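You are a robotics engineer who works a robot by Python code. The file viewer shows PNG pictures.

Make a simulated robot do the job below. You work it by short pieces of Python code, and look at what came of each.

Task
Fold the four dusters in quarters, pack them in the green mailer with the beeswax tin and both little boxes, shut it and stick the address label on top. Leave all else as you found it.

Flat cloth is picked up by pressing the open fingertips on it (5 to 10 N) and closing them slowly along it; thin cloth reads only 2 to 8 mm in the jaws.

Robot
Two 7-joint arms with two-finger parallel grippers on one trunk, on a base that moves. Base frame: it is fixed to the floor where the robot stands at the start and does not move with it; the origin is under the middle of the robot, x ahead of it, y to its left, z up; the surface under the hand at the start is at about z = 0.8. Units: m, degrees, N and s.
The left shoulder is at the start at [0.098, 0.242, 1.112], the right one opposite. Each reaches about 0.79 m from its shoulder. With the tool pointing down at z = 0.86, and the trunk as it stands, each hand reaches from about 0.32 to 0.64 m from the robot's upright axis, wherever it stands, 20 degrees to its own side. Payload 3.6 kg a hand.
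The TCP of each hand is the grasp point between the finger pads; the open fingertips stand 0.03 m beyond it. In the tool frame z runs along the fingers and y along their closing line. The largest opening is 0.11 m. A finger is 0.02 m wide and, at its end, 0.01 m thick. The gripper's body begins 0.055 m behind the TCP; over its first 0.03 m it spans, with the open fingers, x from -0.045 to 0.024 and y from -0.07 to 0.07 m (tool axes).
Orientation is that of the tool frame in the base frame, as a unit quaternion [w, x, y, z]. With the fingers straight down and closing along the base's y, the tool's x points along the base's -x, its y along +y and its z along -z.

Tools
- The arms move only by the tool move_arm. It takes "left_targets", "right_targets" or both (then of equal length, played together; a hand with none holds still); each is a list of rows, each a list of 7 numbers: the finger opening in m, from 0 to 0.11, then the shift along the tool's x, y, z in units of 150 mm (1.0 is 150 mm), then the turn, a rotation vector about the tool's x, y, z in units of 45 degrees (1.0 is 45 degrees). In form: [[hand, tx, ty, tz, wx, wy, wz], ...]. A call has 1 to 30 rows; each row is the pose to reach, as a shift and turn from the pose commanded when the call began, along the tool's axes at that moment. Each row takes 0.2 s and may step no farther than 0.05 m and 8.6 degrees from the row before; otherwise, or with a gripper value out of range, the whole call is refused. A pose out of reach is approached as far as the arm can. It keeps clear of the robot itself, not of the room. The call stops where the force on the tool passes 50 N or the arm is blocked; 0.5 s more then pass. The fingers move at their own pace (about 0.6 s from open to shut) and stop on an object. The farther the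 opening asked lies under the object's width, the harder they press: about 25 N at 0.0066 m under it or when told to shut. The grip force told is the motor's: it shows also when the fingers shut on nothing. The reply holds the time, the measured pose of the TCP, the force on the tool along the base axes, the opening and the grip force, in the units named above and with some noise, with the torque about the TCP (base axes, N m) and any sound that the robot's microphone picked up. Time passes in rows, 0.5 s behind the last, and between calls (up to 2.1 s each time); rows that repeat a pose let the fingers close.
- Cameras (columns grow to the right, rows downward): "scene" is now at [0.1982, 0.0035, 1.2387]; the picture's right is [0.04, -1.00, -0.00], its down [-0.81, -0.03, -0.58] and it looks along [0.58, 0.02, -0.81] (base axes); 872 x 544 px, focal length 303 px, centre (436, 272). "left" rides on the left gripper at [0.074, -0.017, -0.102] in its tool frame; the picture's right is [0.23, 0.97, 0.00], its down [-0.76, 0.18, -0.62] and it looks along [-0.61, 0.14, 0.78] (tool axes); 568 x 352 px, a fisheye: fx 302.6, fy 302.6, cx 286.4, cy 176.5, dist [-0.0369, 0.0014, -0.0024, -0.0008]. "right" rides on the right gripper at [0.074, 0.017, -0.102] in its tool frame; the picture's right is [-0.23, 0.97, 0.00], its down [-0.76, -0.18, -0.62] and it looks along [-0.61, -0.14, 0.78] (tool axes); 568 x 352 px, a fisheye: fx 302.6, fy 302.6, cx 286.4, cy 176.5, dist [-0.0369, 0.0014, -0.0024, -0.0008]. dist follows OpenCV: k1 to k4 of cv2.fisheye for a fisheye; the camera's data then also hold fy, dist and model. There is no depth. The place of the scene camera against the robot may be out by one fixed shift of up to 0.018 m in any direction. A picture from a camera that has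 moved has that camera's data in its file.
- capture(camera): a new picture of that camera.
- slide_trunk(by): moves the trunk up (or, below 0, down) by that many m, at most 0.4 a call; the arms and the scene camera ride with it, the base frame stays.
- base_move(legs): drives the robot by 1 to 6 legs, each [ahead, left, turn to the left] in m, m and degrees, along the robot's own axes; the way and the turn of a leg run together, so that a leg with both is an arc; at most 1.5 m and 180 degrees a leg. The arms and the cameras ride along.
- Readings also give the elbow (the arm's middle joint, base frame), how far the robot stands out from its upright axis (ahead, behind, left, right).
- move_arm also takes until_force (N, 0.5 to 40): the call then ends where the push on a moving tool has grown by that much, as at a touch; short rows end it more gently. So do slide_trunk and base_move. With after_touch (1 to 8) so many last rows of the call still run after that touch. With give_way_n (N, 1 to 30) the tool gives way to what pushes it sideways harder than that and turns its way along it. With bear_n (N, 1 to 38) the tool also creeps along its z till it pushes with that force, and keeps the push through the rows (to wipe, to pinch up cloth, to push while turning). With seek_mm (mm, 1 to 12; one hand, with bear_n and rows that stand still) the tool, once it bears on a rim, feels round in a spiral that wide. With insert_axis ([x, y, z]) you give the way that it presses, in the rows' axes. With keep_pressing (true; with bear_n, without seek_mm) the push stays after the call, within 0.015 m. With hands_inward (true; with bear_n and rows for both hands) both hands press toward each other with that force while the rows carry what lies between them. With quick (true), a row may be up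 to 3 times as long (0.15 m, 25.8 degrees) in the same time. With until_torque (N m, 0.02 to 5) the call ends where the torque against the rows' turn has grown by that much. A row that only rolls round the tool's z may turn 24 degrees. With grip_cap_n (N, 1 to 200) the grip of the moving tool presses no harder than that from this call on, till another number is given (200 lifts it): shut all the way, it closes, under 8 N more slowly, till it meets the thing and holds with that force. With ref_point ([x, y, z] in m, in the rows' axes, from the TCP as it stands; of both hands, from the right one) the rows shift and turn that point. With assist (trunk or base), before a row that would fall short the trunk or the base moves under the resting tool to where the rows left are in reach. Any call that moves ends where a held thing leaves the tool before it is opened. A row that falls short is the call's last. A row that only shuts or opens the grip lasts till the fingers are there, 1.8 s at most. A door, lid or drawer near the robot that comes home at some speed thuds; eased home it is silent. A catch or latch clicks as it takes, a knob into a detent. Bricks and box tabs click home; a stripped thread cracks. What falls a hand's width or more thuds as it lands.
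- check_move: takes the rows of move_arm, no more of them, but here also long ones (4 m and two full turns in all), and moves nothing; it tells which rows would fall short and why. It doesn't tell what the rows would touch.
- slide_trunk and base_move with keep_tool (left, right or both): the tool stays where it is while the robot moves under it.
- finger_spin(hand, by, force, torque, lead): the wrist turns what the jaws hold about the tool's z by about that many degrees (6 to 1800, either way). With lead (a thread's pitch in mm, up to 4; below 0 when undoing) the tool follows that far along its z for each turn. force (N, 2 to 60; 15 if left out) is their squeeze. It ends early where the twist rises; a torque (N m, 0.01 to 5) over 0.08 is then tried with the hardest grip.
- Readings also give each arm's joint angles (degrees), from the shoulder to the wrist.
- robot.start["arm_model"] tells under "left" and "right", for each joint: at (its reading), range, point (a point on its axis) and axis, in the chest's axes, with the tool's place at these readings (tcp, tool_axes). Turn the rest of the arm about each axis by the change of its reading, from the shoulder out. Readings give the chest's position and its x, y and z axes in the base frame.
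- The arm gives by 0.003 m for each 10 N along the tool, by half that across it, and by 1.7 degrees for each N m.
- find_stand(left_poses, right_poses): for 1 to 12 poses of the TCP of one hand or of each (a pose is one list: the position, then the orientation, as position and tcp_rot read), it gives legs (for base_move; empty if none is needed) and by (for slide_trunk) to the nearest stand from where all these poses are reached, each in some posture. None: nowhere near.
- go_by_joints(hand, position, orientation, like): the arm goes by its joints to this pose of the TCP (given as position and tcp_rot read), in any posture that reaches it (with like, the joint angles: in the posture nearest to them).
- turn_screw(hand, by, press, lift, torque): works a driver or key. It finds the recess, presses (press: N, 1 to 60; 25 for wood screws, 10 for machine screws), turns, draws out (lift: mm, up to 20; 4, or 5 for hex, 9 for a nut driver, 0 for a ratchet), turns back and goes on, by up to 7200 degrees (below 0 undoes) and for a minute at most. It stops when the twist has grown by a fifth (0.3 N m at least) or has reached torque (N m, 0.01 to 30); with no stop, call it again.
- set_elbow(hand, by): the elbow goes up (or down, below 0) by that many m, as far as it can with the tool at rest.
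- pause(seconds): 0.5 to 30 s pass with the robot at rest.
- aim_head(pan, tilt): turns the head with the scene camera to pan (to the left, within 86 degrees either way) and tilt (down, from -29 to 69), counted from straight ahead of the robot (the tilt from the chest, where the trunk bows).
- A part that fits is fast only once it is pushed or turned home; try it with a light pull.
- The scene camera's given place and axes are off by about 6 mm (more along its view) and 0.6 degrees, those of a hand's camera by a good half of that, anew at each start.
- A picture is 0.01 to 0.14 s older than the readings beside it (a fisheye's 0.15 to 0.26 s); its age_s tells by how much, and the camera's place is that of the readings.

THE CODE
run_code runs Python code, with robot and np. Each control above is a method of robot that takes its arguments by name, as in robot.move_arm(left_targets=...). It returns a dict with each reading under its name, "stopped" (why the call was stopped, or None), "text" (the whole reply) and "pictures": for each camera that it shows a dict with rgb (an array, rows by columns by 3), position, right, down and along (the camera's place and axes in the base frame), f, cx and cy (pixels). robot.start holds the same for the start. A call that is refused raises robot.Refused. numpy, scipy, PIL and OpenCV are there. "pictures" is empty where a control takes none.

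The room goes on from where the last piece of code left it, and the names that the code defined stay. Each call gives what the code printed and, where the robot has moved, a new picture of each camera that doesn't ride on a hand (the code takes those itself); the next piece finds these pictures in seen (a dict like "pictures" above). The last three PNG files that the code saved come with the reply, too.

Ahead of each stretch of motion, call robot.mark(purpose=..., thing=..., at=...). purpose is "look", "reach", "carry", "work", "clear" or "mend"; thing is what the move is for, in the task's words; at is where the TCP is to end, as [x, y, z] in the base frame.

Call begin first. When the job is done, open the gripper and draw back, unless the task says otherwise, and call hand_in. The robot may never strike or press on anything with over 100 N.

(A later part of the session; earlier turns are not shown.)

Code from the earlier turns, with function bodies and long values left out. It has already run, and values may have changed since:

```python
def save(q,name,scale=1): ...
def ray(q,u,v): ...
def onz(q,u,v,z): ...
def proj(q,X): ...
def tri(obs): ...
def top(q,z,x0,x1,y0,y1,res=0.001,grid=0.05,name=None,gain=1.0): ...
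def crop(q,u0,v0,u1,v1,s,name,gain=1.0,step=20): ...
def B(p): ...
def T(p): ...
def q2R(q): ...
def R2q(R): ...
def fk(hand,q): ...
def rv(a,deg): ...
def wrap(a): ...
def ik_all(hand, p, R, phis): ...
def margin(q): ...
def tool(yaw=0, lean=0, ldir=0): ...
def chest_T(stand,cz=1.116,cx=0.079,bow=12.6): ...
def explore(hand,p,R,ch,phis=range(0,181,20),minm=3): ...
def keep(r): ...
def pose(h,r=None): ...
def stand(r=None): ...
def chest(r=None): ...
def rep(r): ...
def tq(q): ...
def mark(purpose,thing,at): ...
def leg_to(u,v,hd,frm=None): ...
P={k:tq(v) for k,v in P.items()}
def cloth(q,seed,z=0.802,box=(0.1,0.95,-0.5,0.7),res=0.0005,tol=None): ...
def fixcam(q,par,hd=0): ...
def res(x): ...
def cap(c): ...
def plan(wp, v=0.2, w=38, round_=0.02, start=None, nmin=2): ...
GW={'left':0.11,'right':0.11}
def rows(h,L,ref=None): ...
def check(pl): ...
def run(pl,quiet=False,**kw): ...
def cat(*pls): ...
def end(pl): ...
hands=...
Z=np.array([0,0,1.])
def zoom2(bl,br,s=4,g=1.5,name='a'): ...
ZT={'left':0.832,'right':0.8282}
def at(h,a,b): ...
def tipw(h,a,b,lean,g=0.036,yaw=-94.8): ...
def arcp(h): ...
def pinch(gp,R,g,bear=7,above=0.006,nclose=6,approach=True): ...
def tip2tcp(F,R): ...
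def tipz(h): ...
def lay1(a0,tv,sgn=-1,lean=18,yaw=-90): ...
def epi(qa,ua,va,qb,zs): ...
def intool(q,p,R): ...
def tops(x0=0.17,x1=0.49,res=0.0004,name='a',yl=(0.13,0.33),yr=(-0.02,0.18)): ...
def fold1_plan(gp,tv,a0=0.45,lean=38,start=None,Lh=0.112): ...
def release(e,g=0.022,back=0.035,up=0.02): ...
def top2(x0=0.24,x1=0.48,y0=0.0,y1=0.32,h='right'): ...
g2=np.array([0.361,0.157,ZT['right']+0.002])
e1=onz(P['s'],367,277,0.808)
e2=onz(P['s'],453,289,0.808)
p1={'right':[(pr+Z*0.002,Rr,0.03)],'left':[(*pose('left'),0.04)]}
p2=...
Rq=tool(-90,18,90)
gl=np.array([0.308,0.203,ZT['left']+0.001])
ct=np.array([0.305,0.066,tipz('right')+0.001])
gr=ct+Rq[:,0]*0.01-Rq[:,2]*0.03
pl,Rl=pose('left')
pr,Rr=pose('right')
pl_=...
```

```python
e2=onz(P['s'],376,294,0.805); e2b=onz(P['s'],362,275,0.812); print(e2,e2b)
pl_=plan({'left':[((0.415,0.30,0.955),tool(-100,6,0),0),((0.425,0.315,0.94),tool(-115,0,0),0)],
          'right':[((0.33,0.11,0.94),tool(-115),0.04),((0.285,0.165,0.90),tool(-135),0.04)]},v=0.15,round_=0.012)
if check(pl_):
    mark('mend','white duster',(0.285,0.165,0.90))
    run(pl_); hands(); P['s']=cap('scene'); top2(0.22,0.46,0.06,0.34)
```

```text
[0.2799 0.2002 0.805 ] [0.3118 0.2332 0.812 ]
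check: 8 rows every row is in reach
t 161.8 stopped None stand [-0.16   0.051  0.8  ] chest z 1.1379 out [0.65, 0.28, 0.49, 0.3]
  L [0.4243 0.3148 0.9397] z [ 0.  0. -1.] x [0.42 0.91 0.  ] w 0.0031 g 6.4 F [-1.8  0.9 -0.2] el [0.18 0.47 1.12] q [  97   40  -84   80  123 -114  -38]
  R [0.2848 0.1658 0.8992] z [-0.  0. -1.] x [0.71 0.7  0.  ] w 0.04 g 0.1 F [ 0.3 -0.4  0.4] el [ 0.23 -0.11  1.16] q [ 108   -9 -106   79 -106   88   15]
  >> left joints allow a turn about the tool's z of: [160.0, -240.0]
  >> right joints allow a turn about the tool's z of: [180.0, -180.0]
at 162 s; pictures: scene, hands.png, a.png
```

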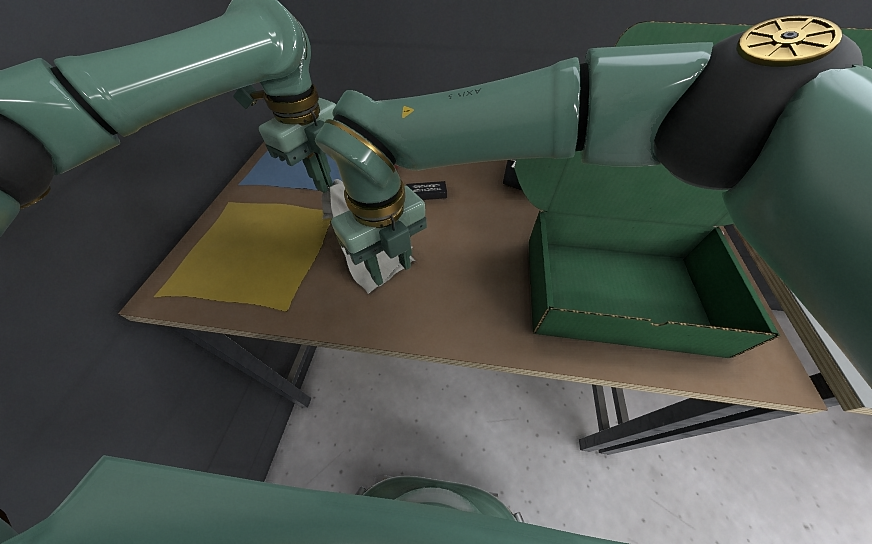

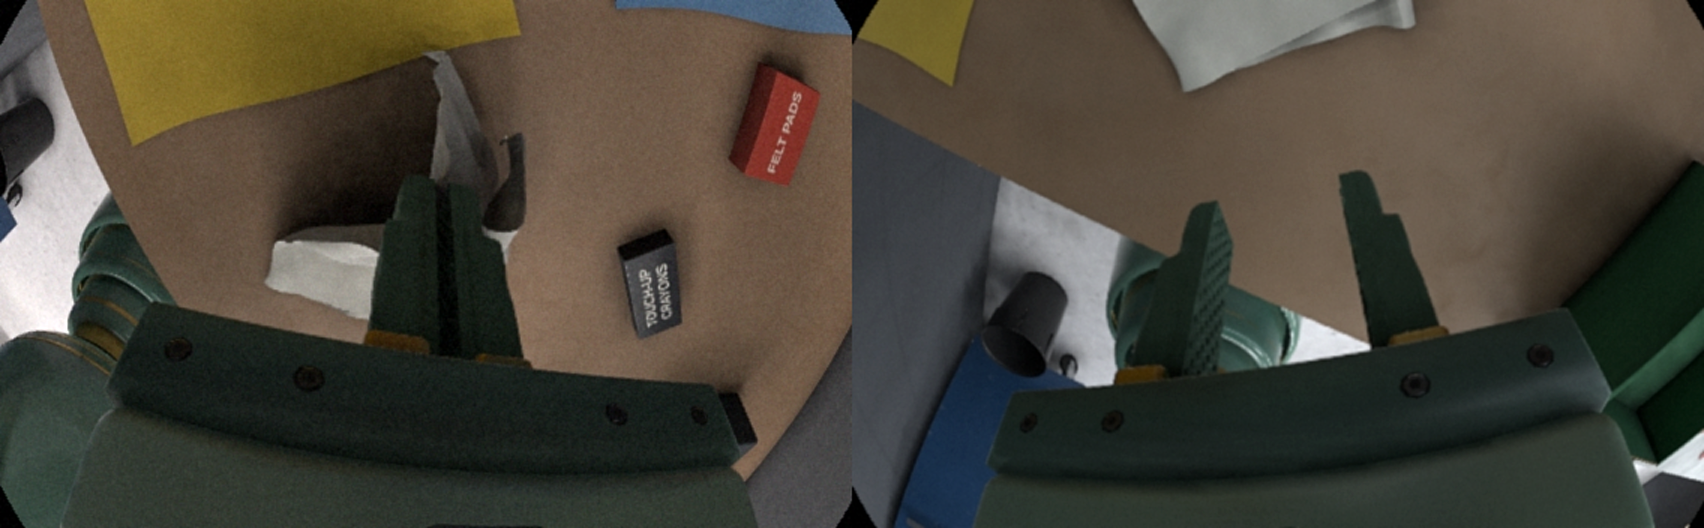

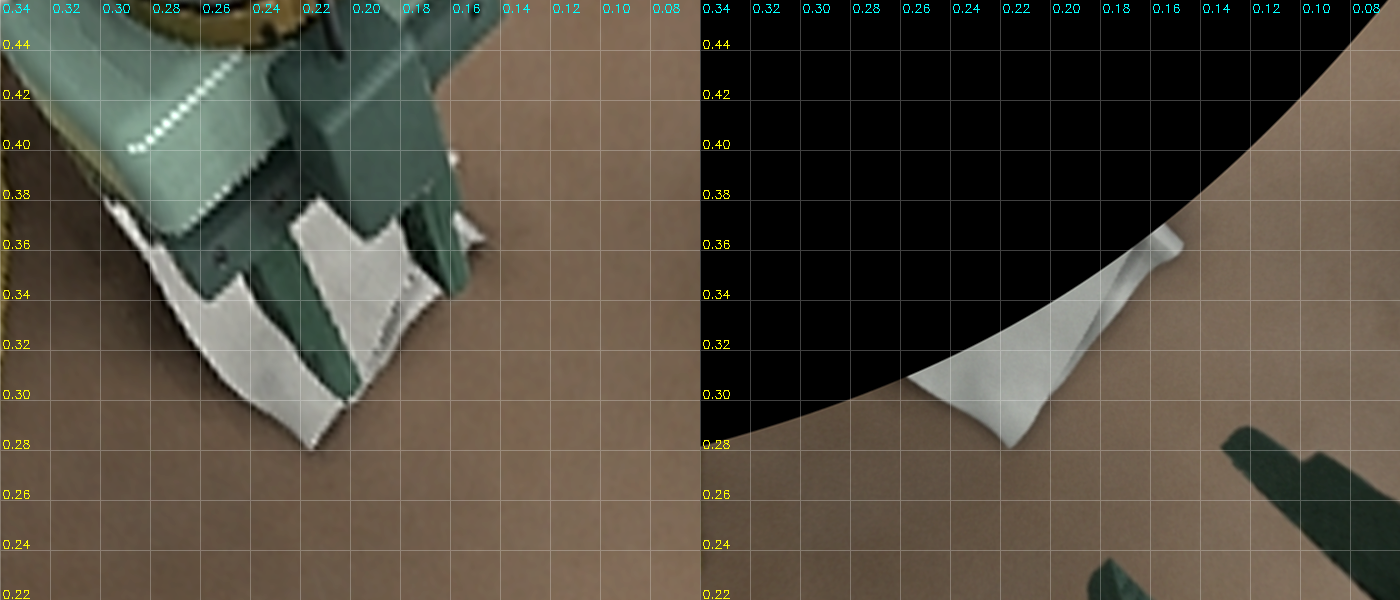

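```python
Rq=tool(-125); gr=np.array([0.302,0.227,ZT['right']+0.001])
pl_=plan({'right':[(gr+[-0.005,-0.01,0.04],Rq,0.04),(gr+Z*0.007,Rq,0.04)]},v=0.12,round_=0.008)
if check(pl_):
    mark('mend','white duster',gr)
    run(pl_,quiet=True)
    r=pinch({'right':gr},None,0.04,bear=6,nclose=5,approach=False)
    if r['right_width']>0.0015:
        pl,Rl=pose('left'); pr,Rr=pose('right')
        pl_=plan({'left':[(pl,None,0),((0.41,0.29,0.96),tool(-100,4,0),0),((0.40,0.258,0.975),tool(-90,8,0),0)],
                  'right':[(pr+[0,0,0.02],None,0),((0.335,0.135,0.92),tool(-108),0),((0.40,0.058,0.971),tool(-90,8,0),0)]},v=0.12,round_=0.01)
        run(pl_)
    hands(); P['s']=cap('scene')
    crop(P['s'],300,150,520,320,5,'b',1.4,step=20)
```

```text
check: 6 rows every row is in reach
t 175.8 stopped None stand [-0.16   0.051  0.8  ] chest z 1.1365 out [0.65, 0.28, 0.49, 0.31]
  L [0.4241 0.3148 0.94  ] z [ 0.  0. -1.] x [0.42 0.91 0.  ] w 0.0031 g 6.2 F [-1.5  0.9 -0.3] el [0.18 0.47 1.12] q [  97   40  -84   80  123 -114  -38]
  R [0.3028 0.2268 0.8299] z [ 0.01 -0.   -1.  ] x [0.57 0.82 0.  ] w 0.007 g 4.2 F [ 1.1 -0.4  6.4] el [ 0.2  -0.04  1.09] q [  95  -24 -108   51 -111   89   -6]
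  >> right joints allow a turn about the tool's z of: [190.0, -160.0]
t 179.0 stopped None stand [-0.16   0.051  0.8  ] chest z 1.1368 out [0.61, 0.28, 0.49, 0.32]
  L [0.4004 0.2585 0.9755] z [ 0.14 -0.   -0.99] x [ 0.  1. -0.] w 0.0029 g 6.2 F [-1.6  0.7 -0.3] el [0.18 0.48 1.15] q [ 104   40  -88   95  120 -108   -2]
  R [0.4004 0.0573 0.9685] z [ 0.13  0.01 -0.99] x [-0.    1.    0.01] w 0.0023 g 24.8 F [ 0.3 -0.5 -0.1] el [ 0.24 -0.2   1.2 ] q [ 114    7 -105   77 -109   92  -49]
  >> left joints allow a turn about the tool's z of: [200.0, -200.0]
  >> right joints allow a turn about the tool's z of: [240.0, -120.0]
at 180 s; pictures: scene, hands.png, b.png
```

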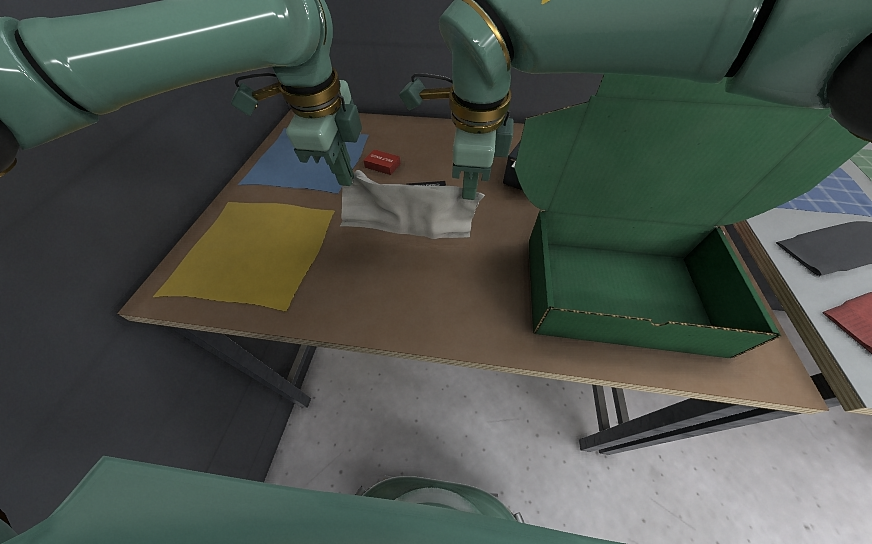

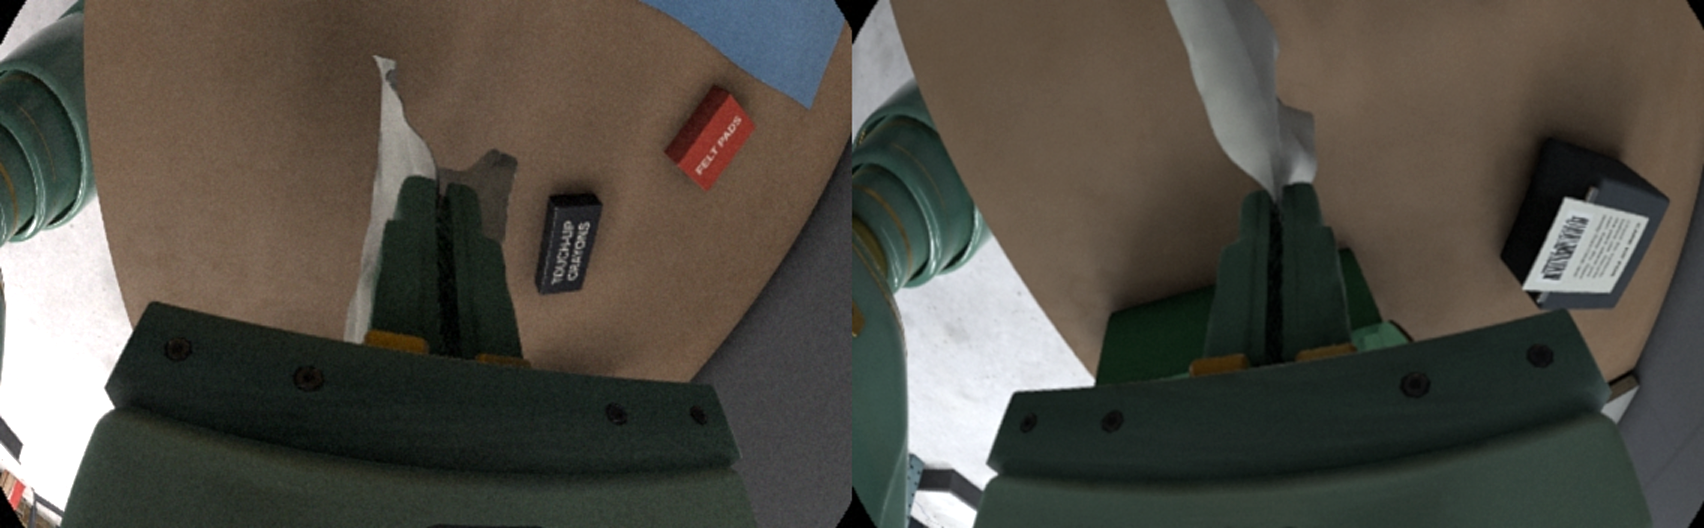

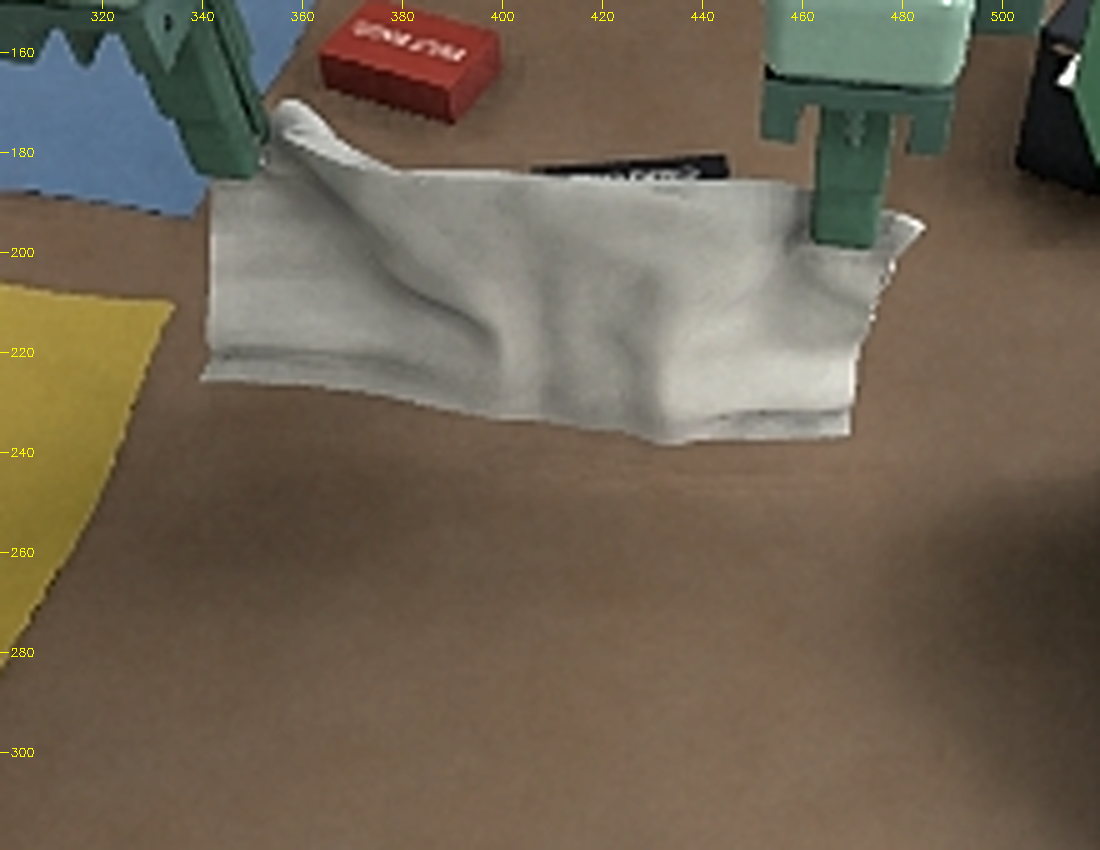

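```python
zoom2((220,20,380,200),(190,0,350,180),5,1.7,'a')
q=P['left']
for uv in [(377/1.5,56/1.5),(497/1.5,150/1.5),(516/1.5,162/1.5),(504/1.5,240/1.5)]:
    print(uv)
    for e_ in epi(q,*uv,P['s'],[0.83,0.86,0.89,0.92,0.95]): print('   ',e_)
```

```text
(251.33333333333334, 37.333333333333336)
    (0.83, array([0.385, 0.277, 0.83 ]), array([348., 236.]))
    (0.86, array([0.382, 0.284, 0.86 ]), array([340., 225.]))
    (0.89, array([0.38 , 0.291, 0.89 ]), array([331., 214.]))
    (0.92, array([0.378, 0.298, 0.92 ]), array([322., 201.]))
    (0.95, array([0.376, 0.305, 0.95 ]), array([311., 187.]))
(331.3333333333333, 100.0)
    (0.83, array([0.467, 0.233, 0.83 ]), array([381., 209.]))
    (0.86, array([0.455, 0.245, 0.86 ]), array([371., 201.]))
    (0.89, array([0.442, 0.257, 0.89 ]), array([360., 192.]))
    (0.92, array([0.43, 0.27, 0.92]), array([348., 183.]))
    (0.95, array([0.417, 0.282, 0.95 ]), array([334., 172.]))
(344.0, 108.0)
    (0.83, array([0.482, 0.227, 0.83 ]), array([386., 204.]))
    (0.86, array([0.468, 0.24 , 0.86 ]), array([375., 197.]))
    (0.89, array([0.453, 0.253, 0.89 ]), array([364., 188.]))
    (0.92, array([0.439, 0.266, 0.92 ]), array([351., 179.]))
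    (0.95, array([0.425, 0.279, 0.95 ]), array([337., 169.]))
(336.0, 160.0)
    (0.83, array([0.494, 0.166, 0.83 ]), array([415., 203.]))
    (0.86, array([0.478, 0.187, 0.86 ]), array([403., 195.]))
    (0.89, array([0.462, 0.208, 0.89 ]), array([389., 187.]))
    (0.92, array([0.447, 0.228, 0.92 ]), array([373., 178.]))
    (0.95, array([0.431, 0.249, 0.95 ]), array([356., 168.]))
at 180 s; pictures: a.png
```

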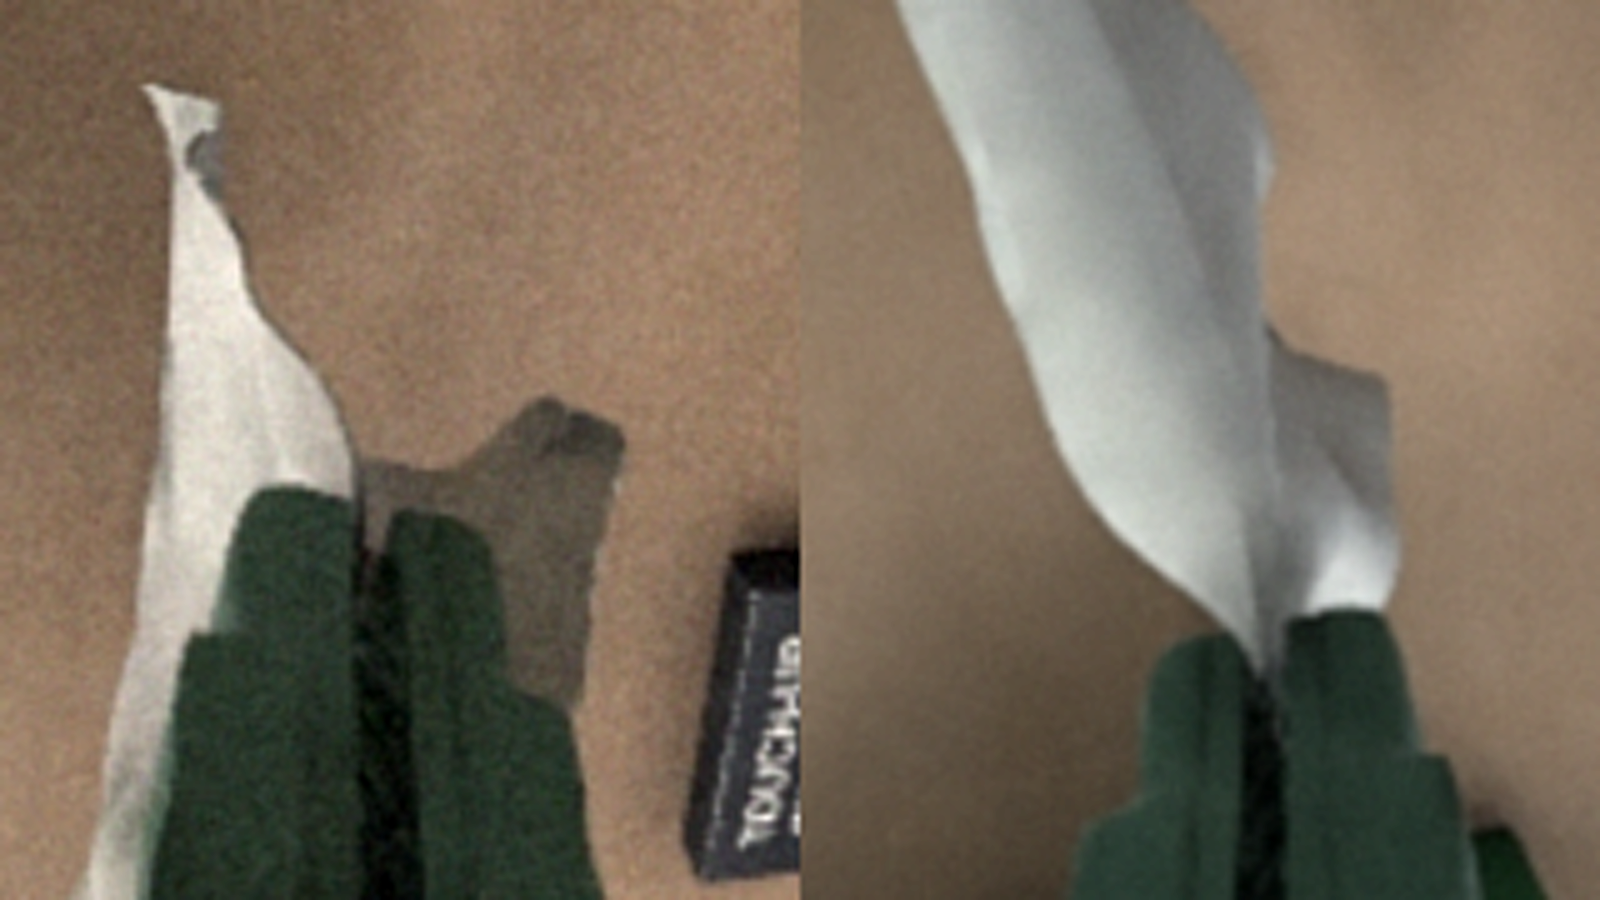

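```python
def lay_plan(tv,a0=0.45,lean=38,Lh=0.105):
    wp={}
    for h in tv:
        wp[h]=[]
        for a,b,l in [(-0.005,Lh+0.028,16),(0.018,Lh+0.007,18),(0.05,Lh-0.012,22),(0.087,0.062,28),(0.118,0.030,34),(0.138,0.011,lean)]:
            R=tool(-90,l,0); wp[h].append((tip2tcp((a0-a,tv[h],tipz(h)+b),R),R,0))
    return plan(wp,v=0.12,round_=0.008)
tv={'left':0.268,'right':0.058}
pl_=lay_plan(tv); rl=release(end(pl_))
mark('work','white duster',(0.295,0.163,0.835))
run(cat(pl_,rl))
p2=plan({'left':[((0.32,0.29,0.93),tool(-90,15,0),0.04),((0.385,0.33,0.92),tool(-90),0.04)],
         'right':[((0.30,0.07,0.94),tool(-65,15,0),0.024),((0.35,0.075,0.93),tool(0),0.024)]},v=0.18,round_=0.02)
mark('reach','white duster',(0.35,0.075,0.93))
run(p2); hands(); P['s']=cap('scene'); top2()
```

```text
t 183.4 stopped None stand [-0.16   0.051  0.8  ] chest z 1.137 out [0.48, 0.28, 0.56, 0.31]
  L [0.2806 0.2672 0.8897] z [ 0.62  0.   -0.79] x [-0.  1.  0.] w 0.0221 g 0.0 F [-2.2  0.5 -0.7] el [0.1  0.55 1.07] q [ 82  59 -92 141  61 -99  28]
  R [0.2808 0.0585 0.8867] z [ 0.61 -0.   -0.79] x [-0.  1. -0.] w 0.0221 g 0.2 F [ 0.5 -0.4  0.3] el [ 0.24 -0.18  1.19] q [ 114    3 -120  120 -156   95    9]
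  >> left joints allow a turn about the tool's z of: [220.0, -150.0]
  >> right joints allow a turn about the tool's z of: [170.0, -220.0]
t 186.9 stopped None stand [-0.16   0.051  0.8  ] chest z 1.1369 out [0.6, 0.28, 0.52, 0.31]
  L [0.3849 0.3304 0.9209] z [ 0. -0. -1.] x [ 0.  1. -0.] w 0.04 g 0.1 F [-1.5  0.5  0. ] el [0.16 0.51 1.12] q [  96   48  -87   92  122 -109  -12]
  R [0.3501 0.0748 0.9304] z [ 0. -0. -1.] x [-1.  0. -0.] w 0.0242 g 0.1 F [ 0.2 -0.6  0. ] el [ 0.24 -0.18  1.2 ] q [ 116    4 -113   81  -96   85 -132]
  >> left joints allow a turn about the tool's z of: [190.0, -210.0]
  >> right joints allow a turn about the tool's z of: [310.0, -40.0]
at 187 s; pictures: scene, hands.png, a.png
```

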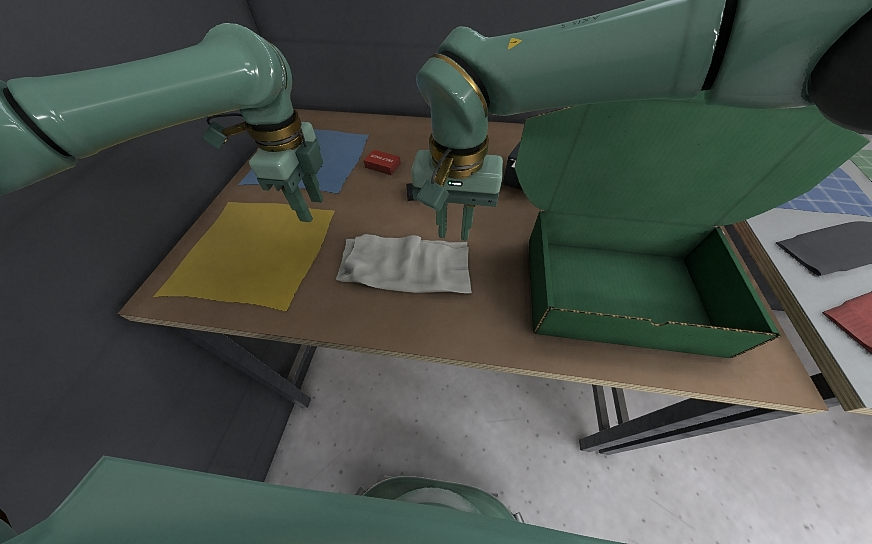

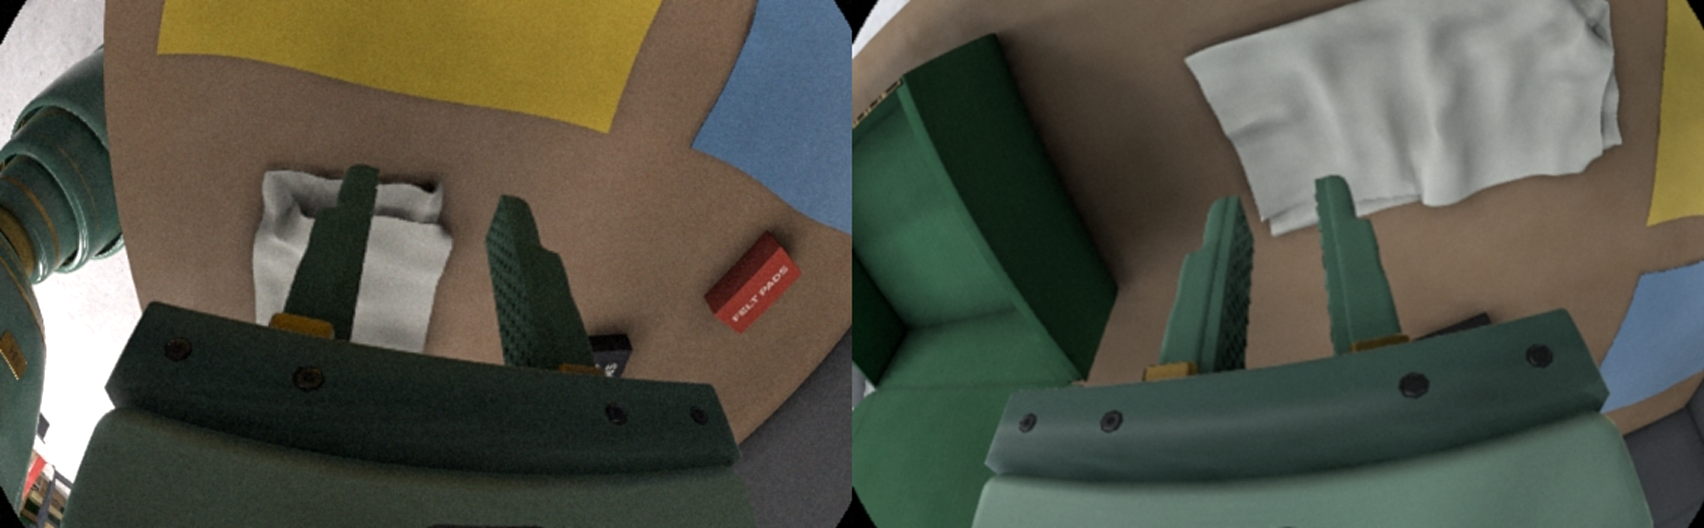

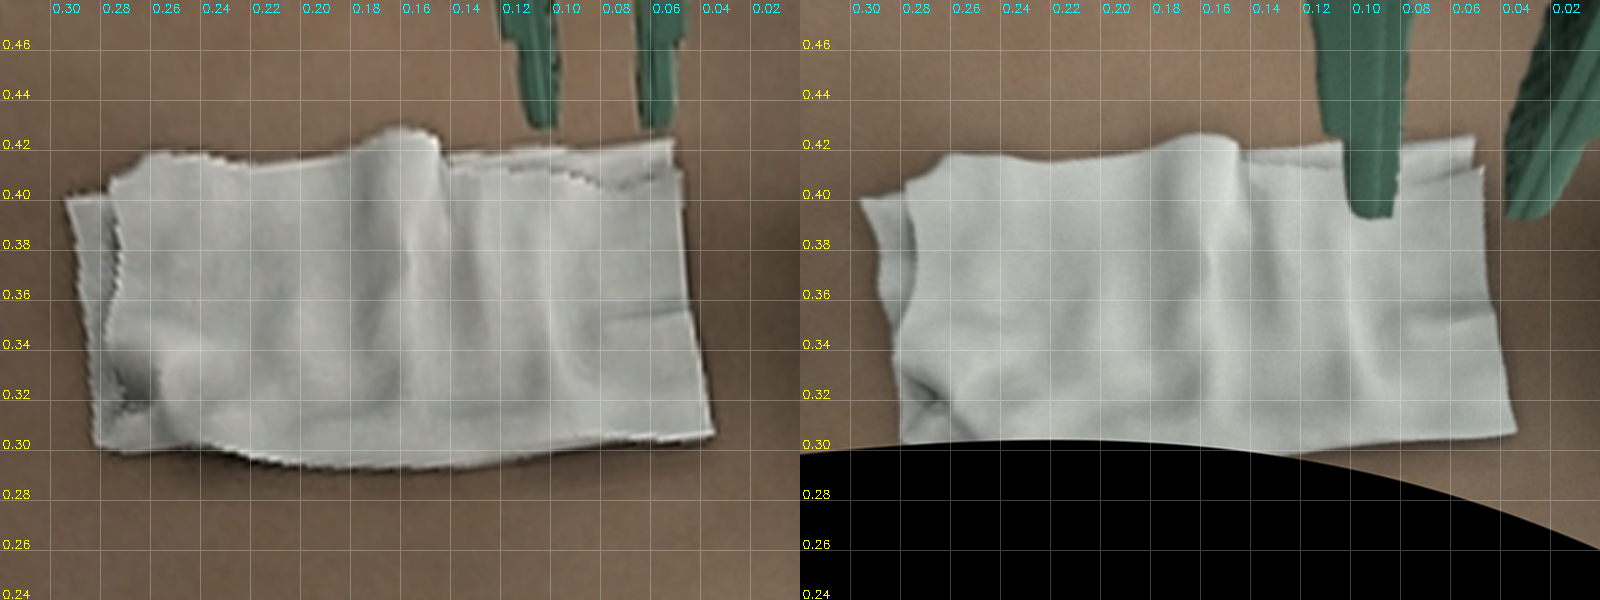

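```python
g2=np.array([0.362,0.0715,ZT['right']+0.002]); Rq=tool(7)
mark('work','white duster',g2)
r=pinch({'right':g2},Rq,0.035,above=0.008,nclose=5,bear=8)
r=run(plan({'right':[(g2+[0,0.004,0.02],Rq,0)]},v=0.05,nmin=4))
hands(); P['s']=cap('scene')
crop(P['right'],200,40,380,240,4,'a',1.5,step=20)
```

```text
t 191.0 stopped None stand [-0.16   0.051  0.8  ] chest z 1.1369 out [0.6, 0.28, 0.52, 0.31]
  L [0.3845 0.3303 0.9211] z [ 0. -0. -1.] x [ 0.  1. -0.] w 0.04 g 0.0 F [-1.4  0.5 -0.2] el [0.16 0.51 1.12] q [  96   48  -87   92  122 -109  -12]
  R [0.3625 0.0719 0.8299] z [ 0.  0. -1.] x [-0.99 -0.12  0.  ] w 0.0021 g 24.4 F [ 0.  -2.4  8.6] el [ 0.25 -0.16  1.14] q [ 105    1 -118   74 -100   76 -138]
  >> right joints allow a turn about the tool's z of: [330.0, -30.0]
t 192.1 stopped None stand [-0.16   0.051  0.8  ] chest z 1.1368 out [0.6, 0.28, 0.52, 0.31]
  L [0.3849 0.3305 0.9209] z [ 0. -0. -1.] x [ 0.  1. -0.] w 0.04 g 0.1 F [-1.2  0.9 -0.2] el [0.16 0.51 1.12] q [  96   48  -87   92  122 -109  -12]
  R [0.3617 0.0749 0.847 ] z [-0.  0. -1.] x [-0.99 -0.12  0.  ] w 0.0021 g 24.5 F [-0.3 -0.2  0.6] el [ 0.25 -0.17  1.15] q [ 107    1 -117   75  -99   78 -139]
  >> right joints allow a turn about the tool's z of: [330.0, -30.0]
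at 192 s; pictures: scene, hands.png, a.png
```

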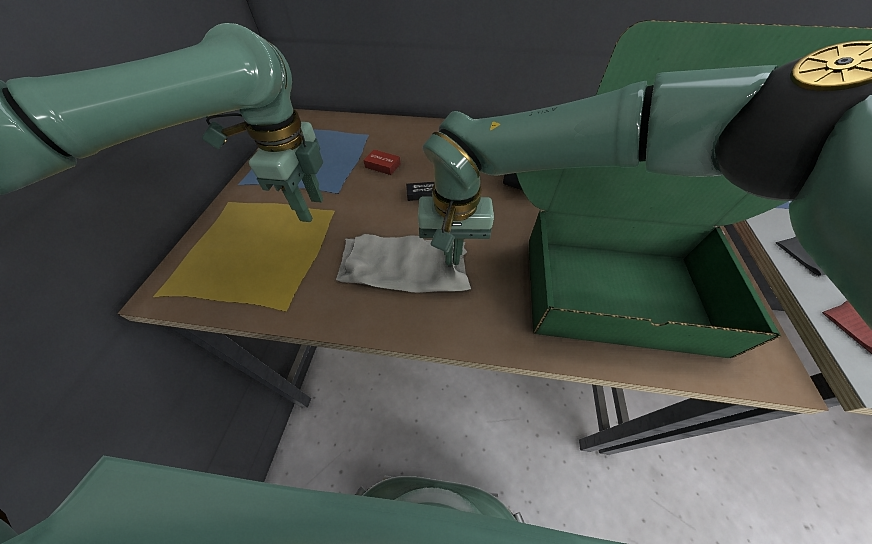

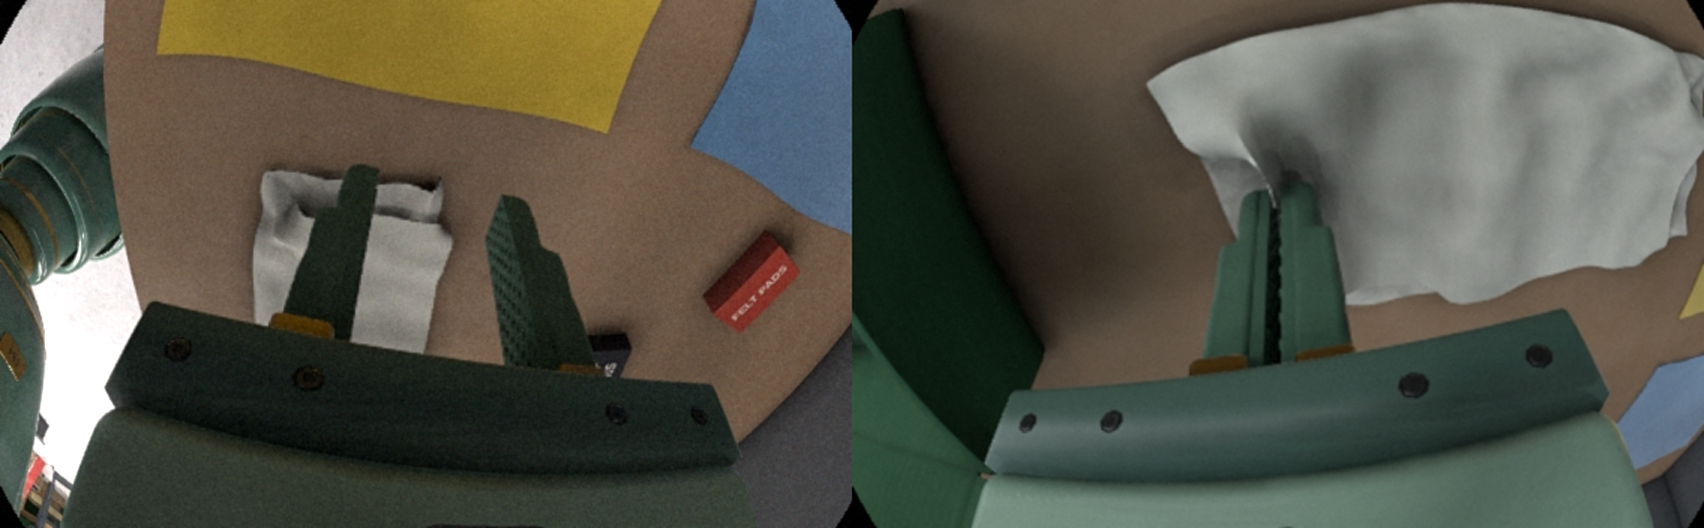

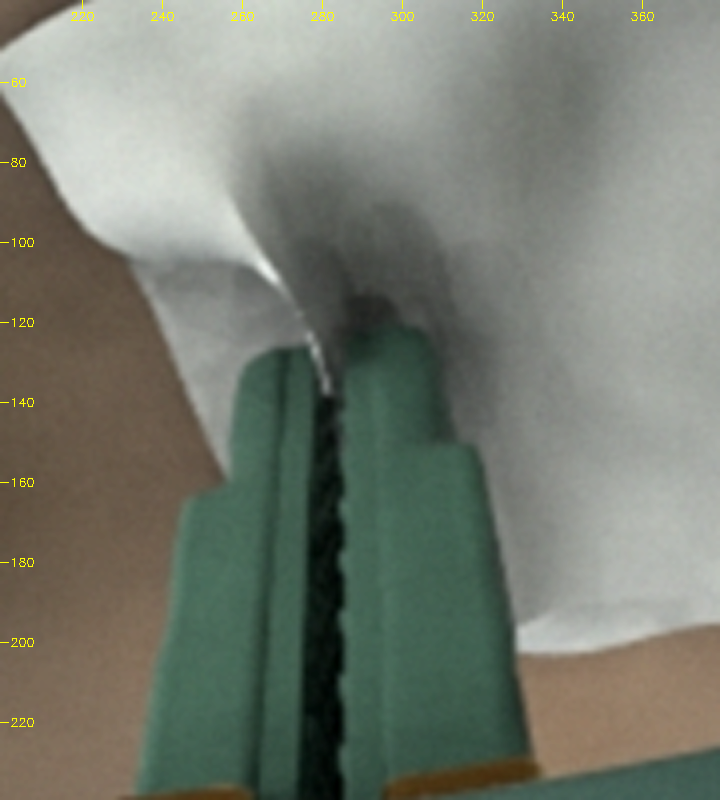

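```python
mark('mend','white duster',g2+[0,-0.002,0.003])
pl_=plan({'right':[(g2+[0,-0.003,0.003],Rq,0)]},v=0.05)
pl_=cat(pl_,{'right':[(g2+[0,-0.004,0.002],Rq,0.018),(g2+[0,-0.004,0.002],Rq,0.036)]})
g3=np.array([0.368,0.165,ZT['right']+0.002]); R3=tool(3)
p2=plan({'right':[(g2+[0,0,0.03],None,0.036),(g3+[0,-0.03,0.04],R3,0.055),(g3+Z*0.025,R3,0.055)]},start=end(pl_),v=0.12,round_=0.01)
run(cat(pl_,p2)); hands(); P['s']=cap('scene'); top2()
```

```text
t 200.5 stopped None stand [-0.16   0.051  0.8  ] chest z 1.1369 out [0.6, 0.28, 0.52, 0.31]
  L [0.3849 0.3305 0.9207] z [ 0. -0. -1.] x [ 0.  1. -0.] w 0.04 g 0.0 F [-1.5  0.6 -0.2] el [0.16 0.51 1.12] q [  96   48  -87   92  122 -109  -12]
  R [0.3684 0.1652 0.855 ] z [ 0. -0. -1.] x [-1.   -0.06 -0.  ] w 0.0551 g 0.1 F [-0.6 -0.2  0.2] el [ 0.22 -0.07  1.13] q [ 103  -17 -116   50  -96   84 -143]
  >> right joints allow a turn about the tool's z of: [320.0, -30.0]
at 201 s; pictures: scene, hands.png, a.png
```

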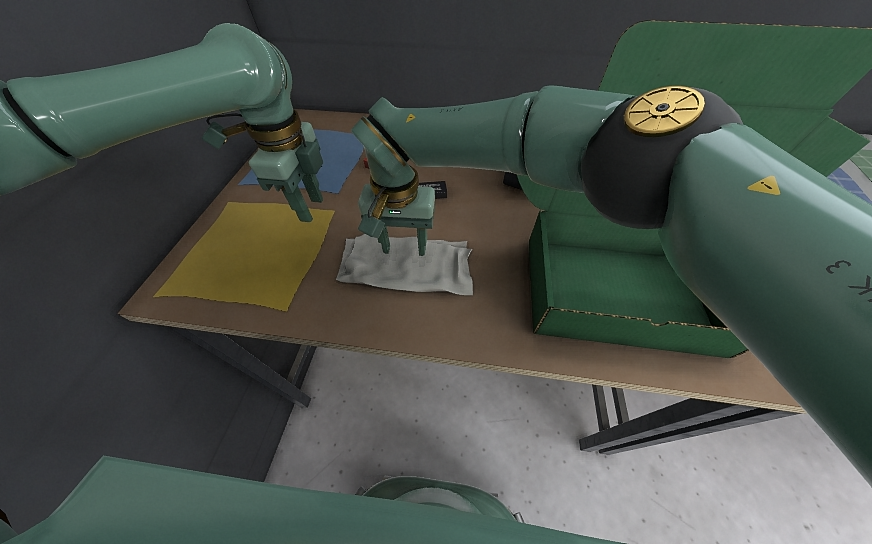

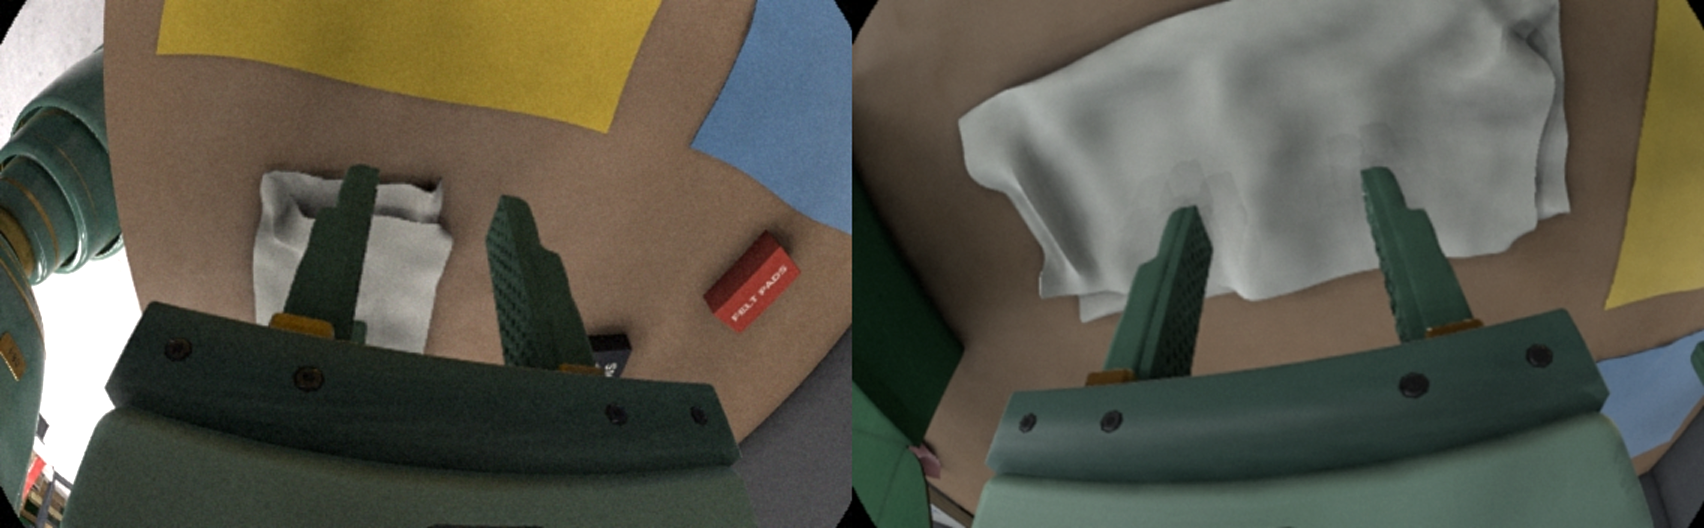

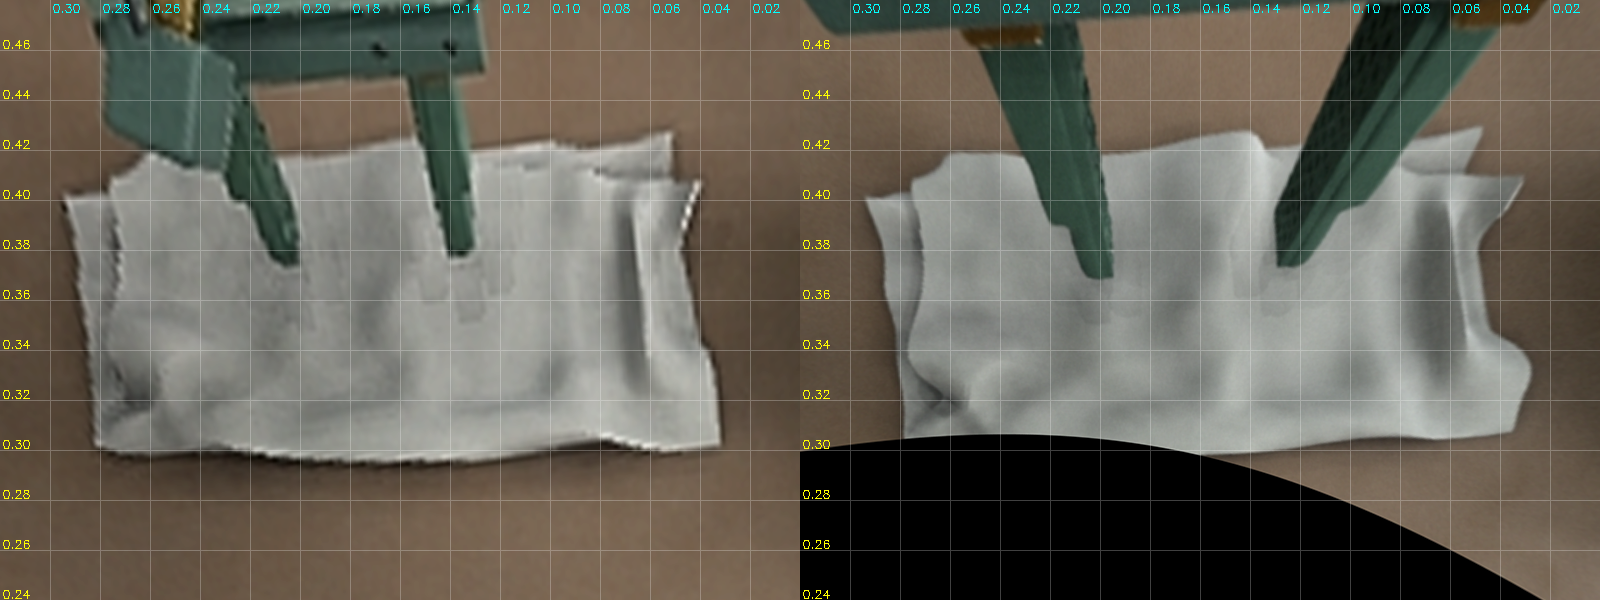

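```python
g3=np.array([0.368,0.165,ZT['right']+0.002])
mark('work','white duster',g3)
run(plan({'right':[(g3+Z*0.008,R3,0.07)]},v=0.08),quiet=True)
rw=[[0.07,0,0,0,0,0,0]]*4+[[float(x),0.0007*(i%2*2-1),0,0,0,0,0] for i,x in enumerate(np.linspace(0.07,0.016,9)[1:])]
r=rep(robot.move_arm(right_targets=rw,bear_n=9)); GW['right']=0.016
hands()
crop(P['right'],200,40,380,240,4,'a',1.5,step=20)
```

```text
t 205.6 stopped None stand [-0.16   0.051  0.8  ] chest z 1.1369 out [0.6, 0.28, 0.52, 0.31]
  L [0.3844 0.3303 0.9212] z [ 0. -0. -1.] x [ 0.  1. -0.] w 0.04 g 0.0 F [-1.4  0.9 -0.1] el [0.16 0.51 1.12] q [  96   48  -87   92  122 -109  -12]
  R [0.3677 0.1645 0.8297] z [ 0.01 -0.   -1.  ] x [-1.   -0.05 -0.01] w 0.0151 g 2.6 F [ 0.3 -0.9  8.8] el [ 0.22 -0.07  1.11] q [ 100  -17 -117   48  -96   82 -142]
  >> right joints allow a turn about the tool's z of: [320.0, -30.0]
at 206 s; pictures: scene, hands.png, a.png
```

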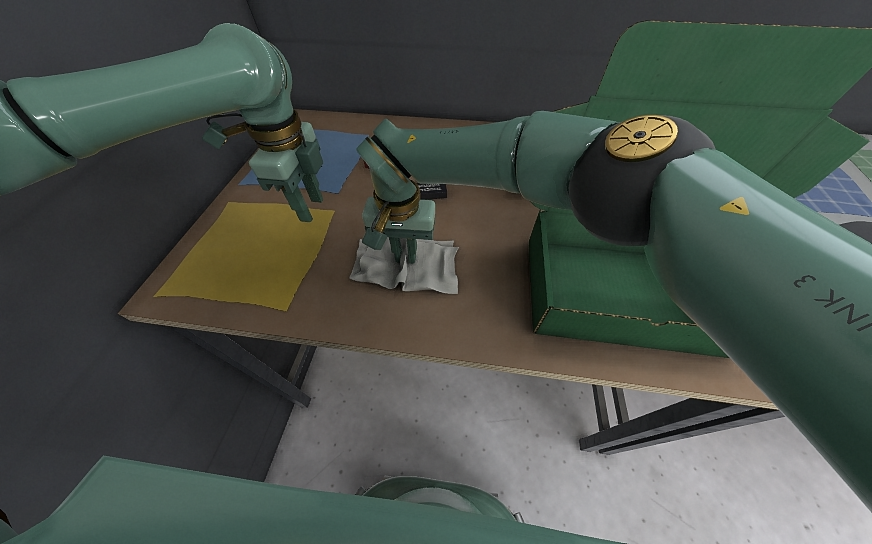

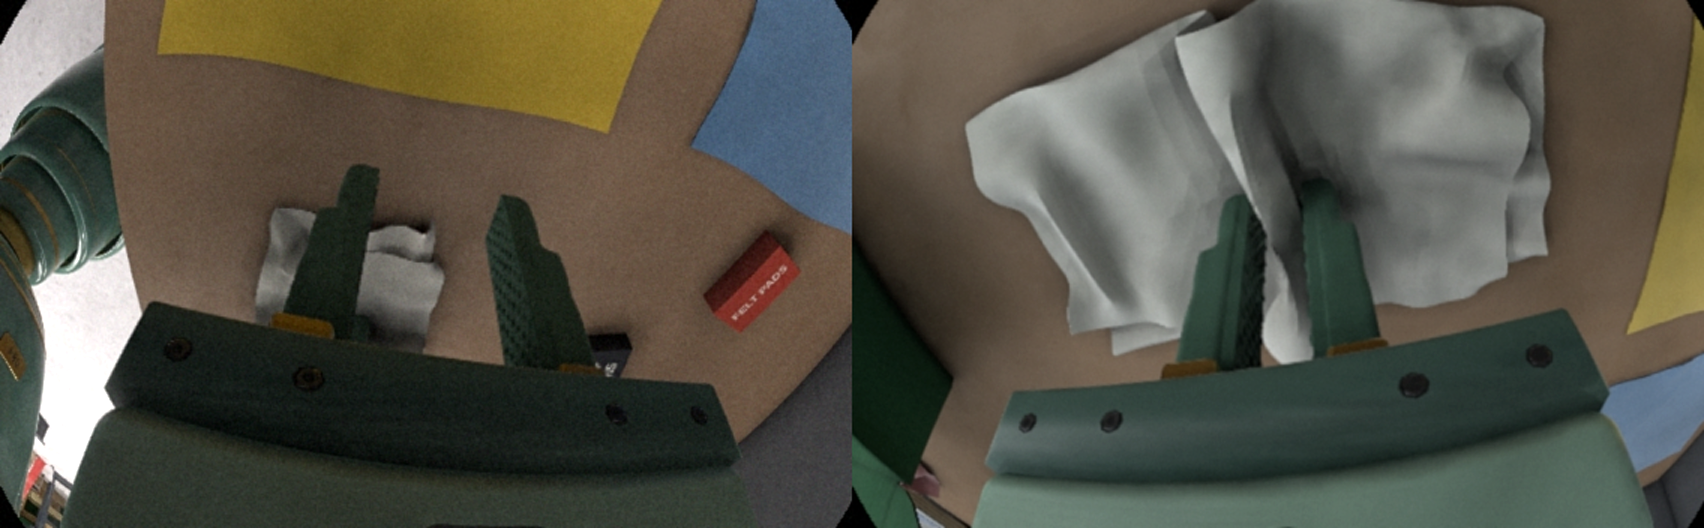

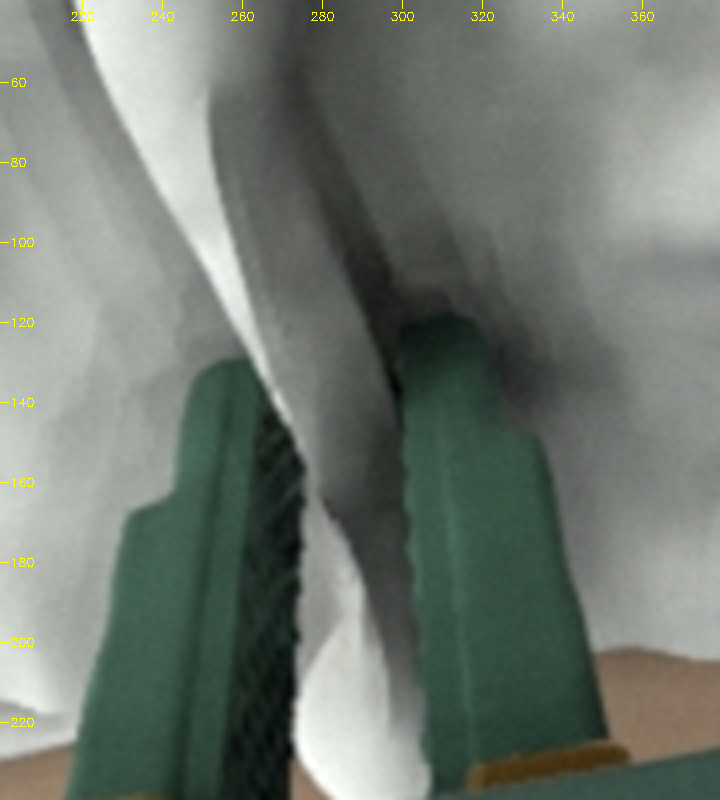

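```python
Rr_=tool(3,20,93); tipc=g3-Z*0.03
tg=tip2tcp(tipc+Z*0.006,Rr_)
pl_=plan({'right':[(tip2tcp(tipc+Z*0.003,tool(3,6,93)),tool(3,6,93),0.016),(tg,Rr_,0.016)]},v=0.08,round_=0.001)
pl_=cat(pl_,{'right':[(tg,Rr_,0)]})
run(pl_); hands()
crop(P['right'],200,40,380,240,4,'a',1.5,step=20)
```

```text
t 207.7 stopped None stand [-0.16   0.051  0.8  ] chest z 1.1369 out [0.6, 0.28, 0.52, 0.3]
  L [0.3849 0.3305 0.921 ] z [ 0. -0. -1.] x [ 0.  1. -0.] w 0.04 g 0.1 F [-1.5  0.9 -0.2] el [0.16 0.51 1.12] q [  96   48  -87   92  122 -109  -12]
  R [0.3689 0.1546 0.8314] z [-0.02  0.35 -0.94] x [-1.   -0.06  0.  ] w 0.0034 g 24.8 F [ 0.  -0.6  1.7] el [ 0.24 -0.16  1.1 ] q [  96    0 -107   67  -95   64 -137]
  >> right joints allow a turn about the tool's z of: [310.0, -30.0]
at 208 s; pictures: scene, hands.png, a.png
```

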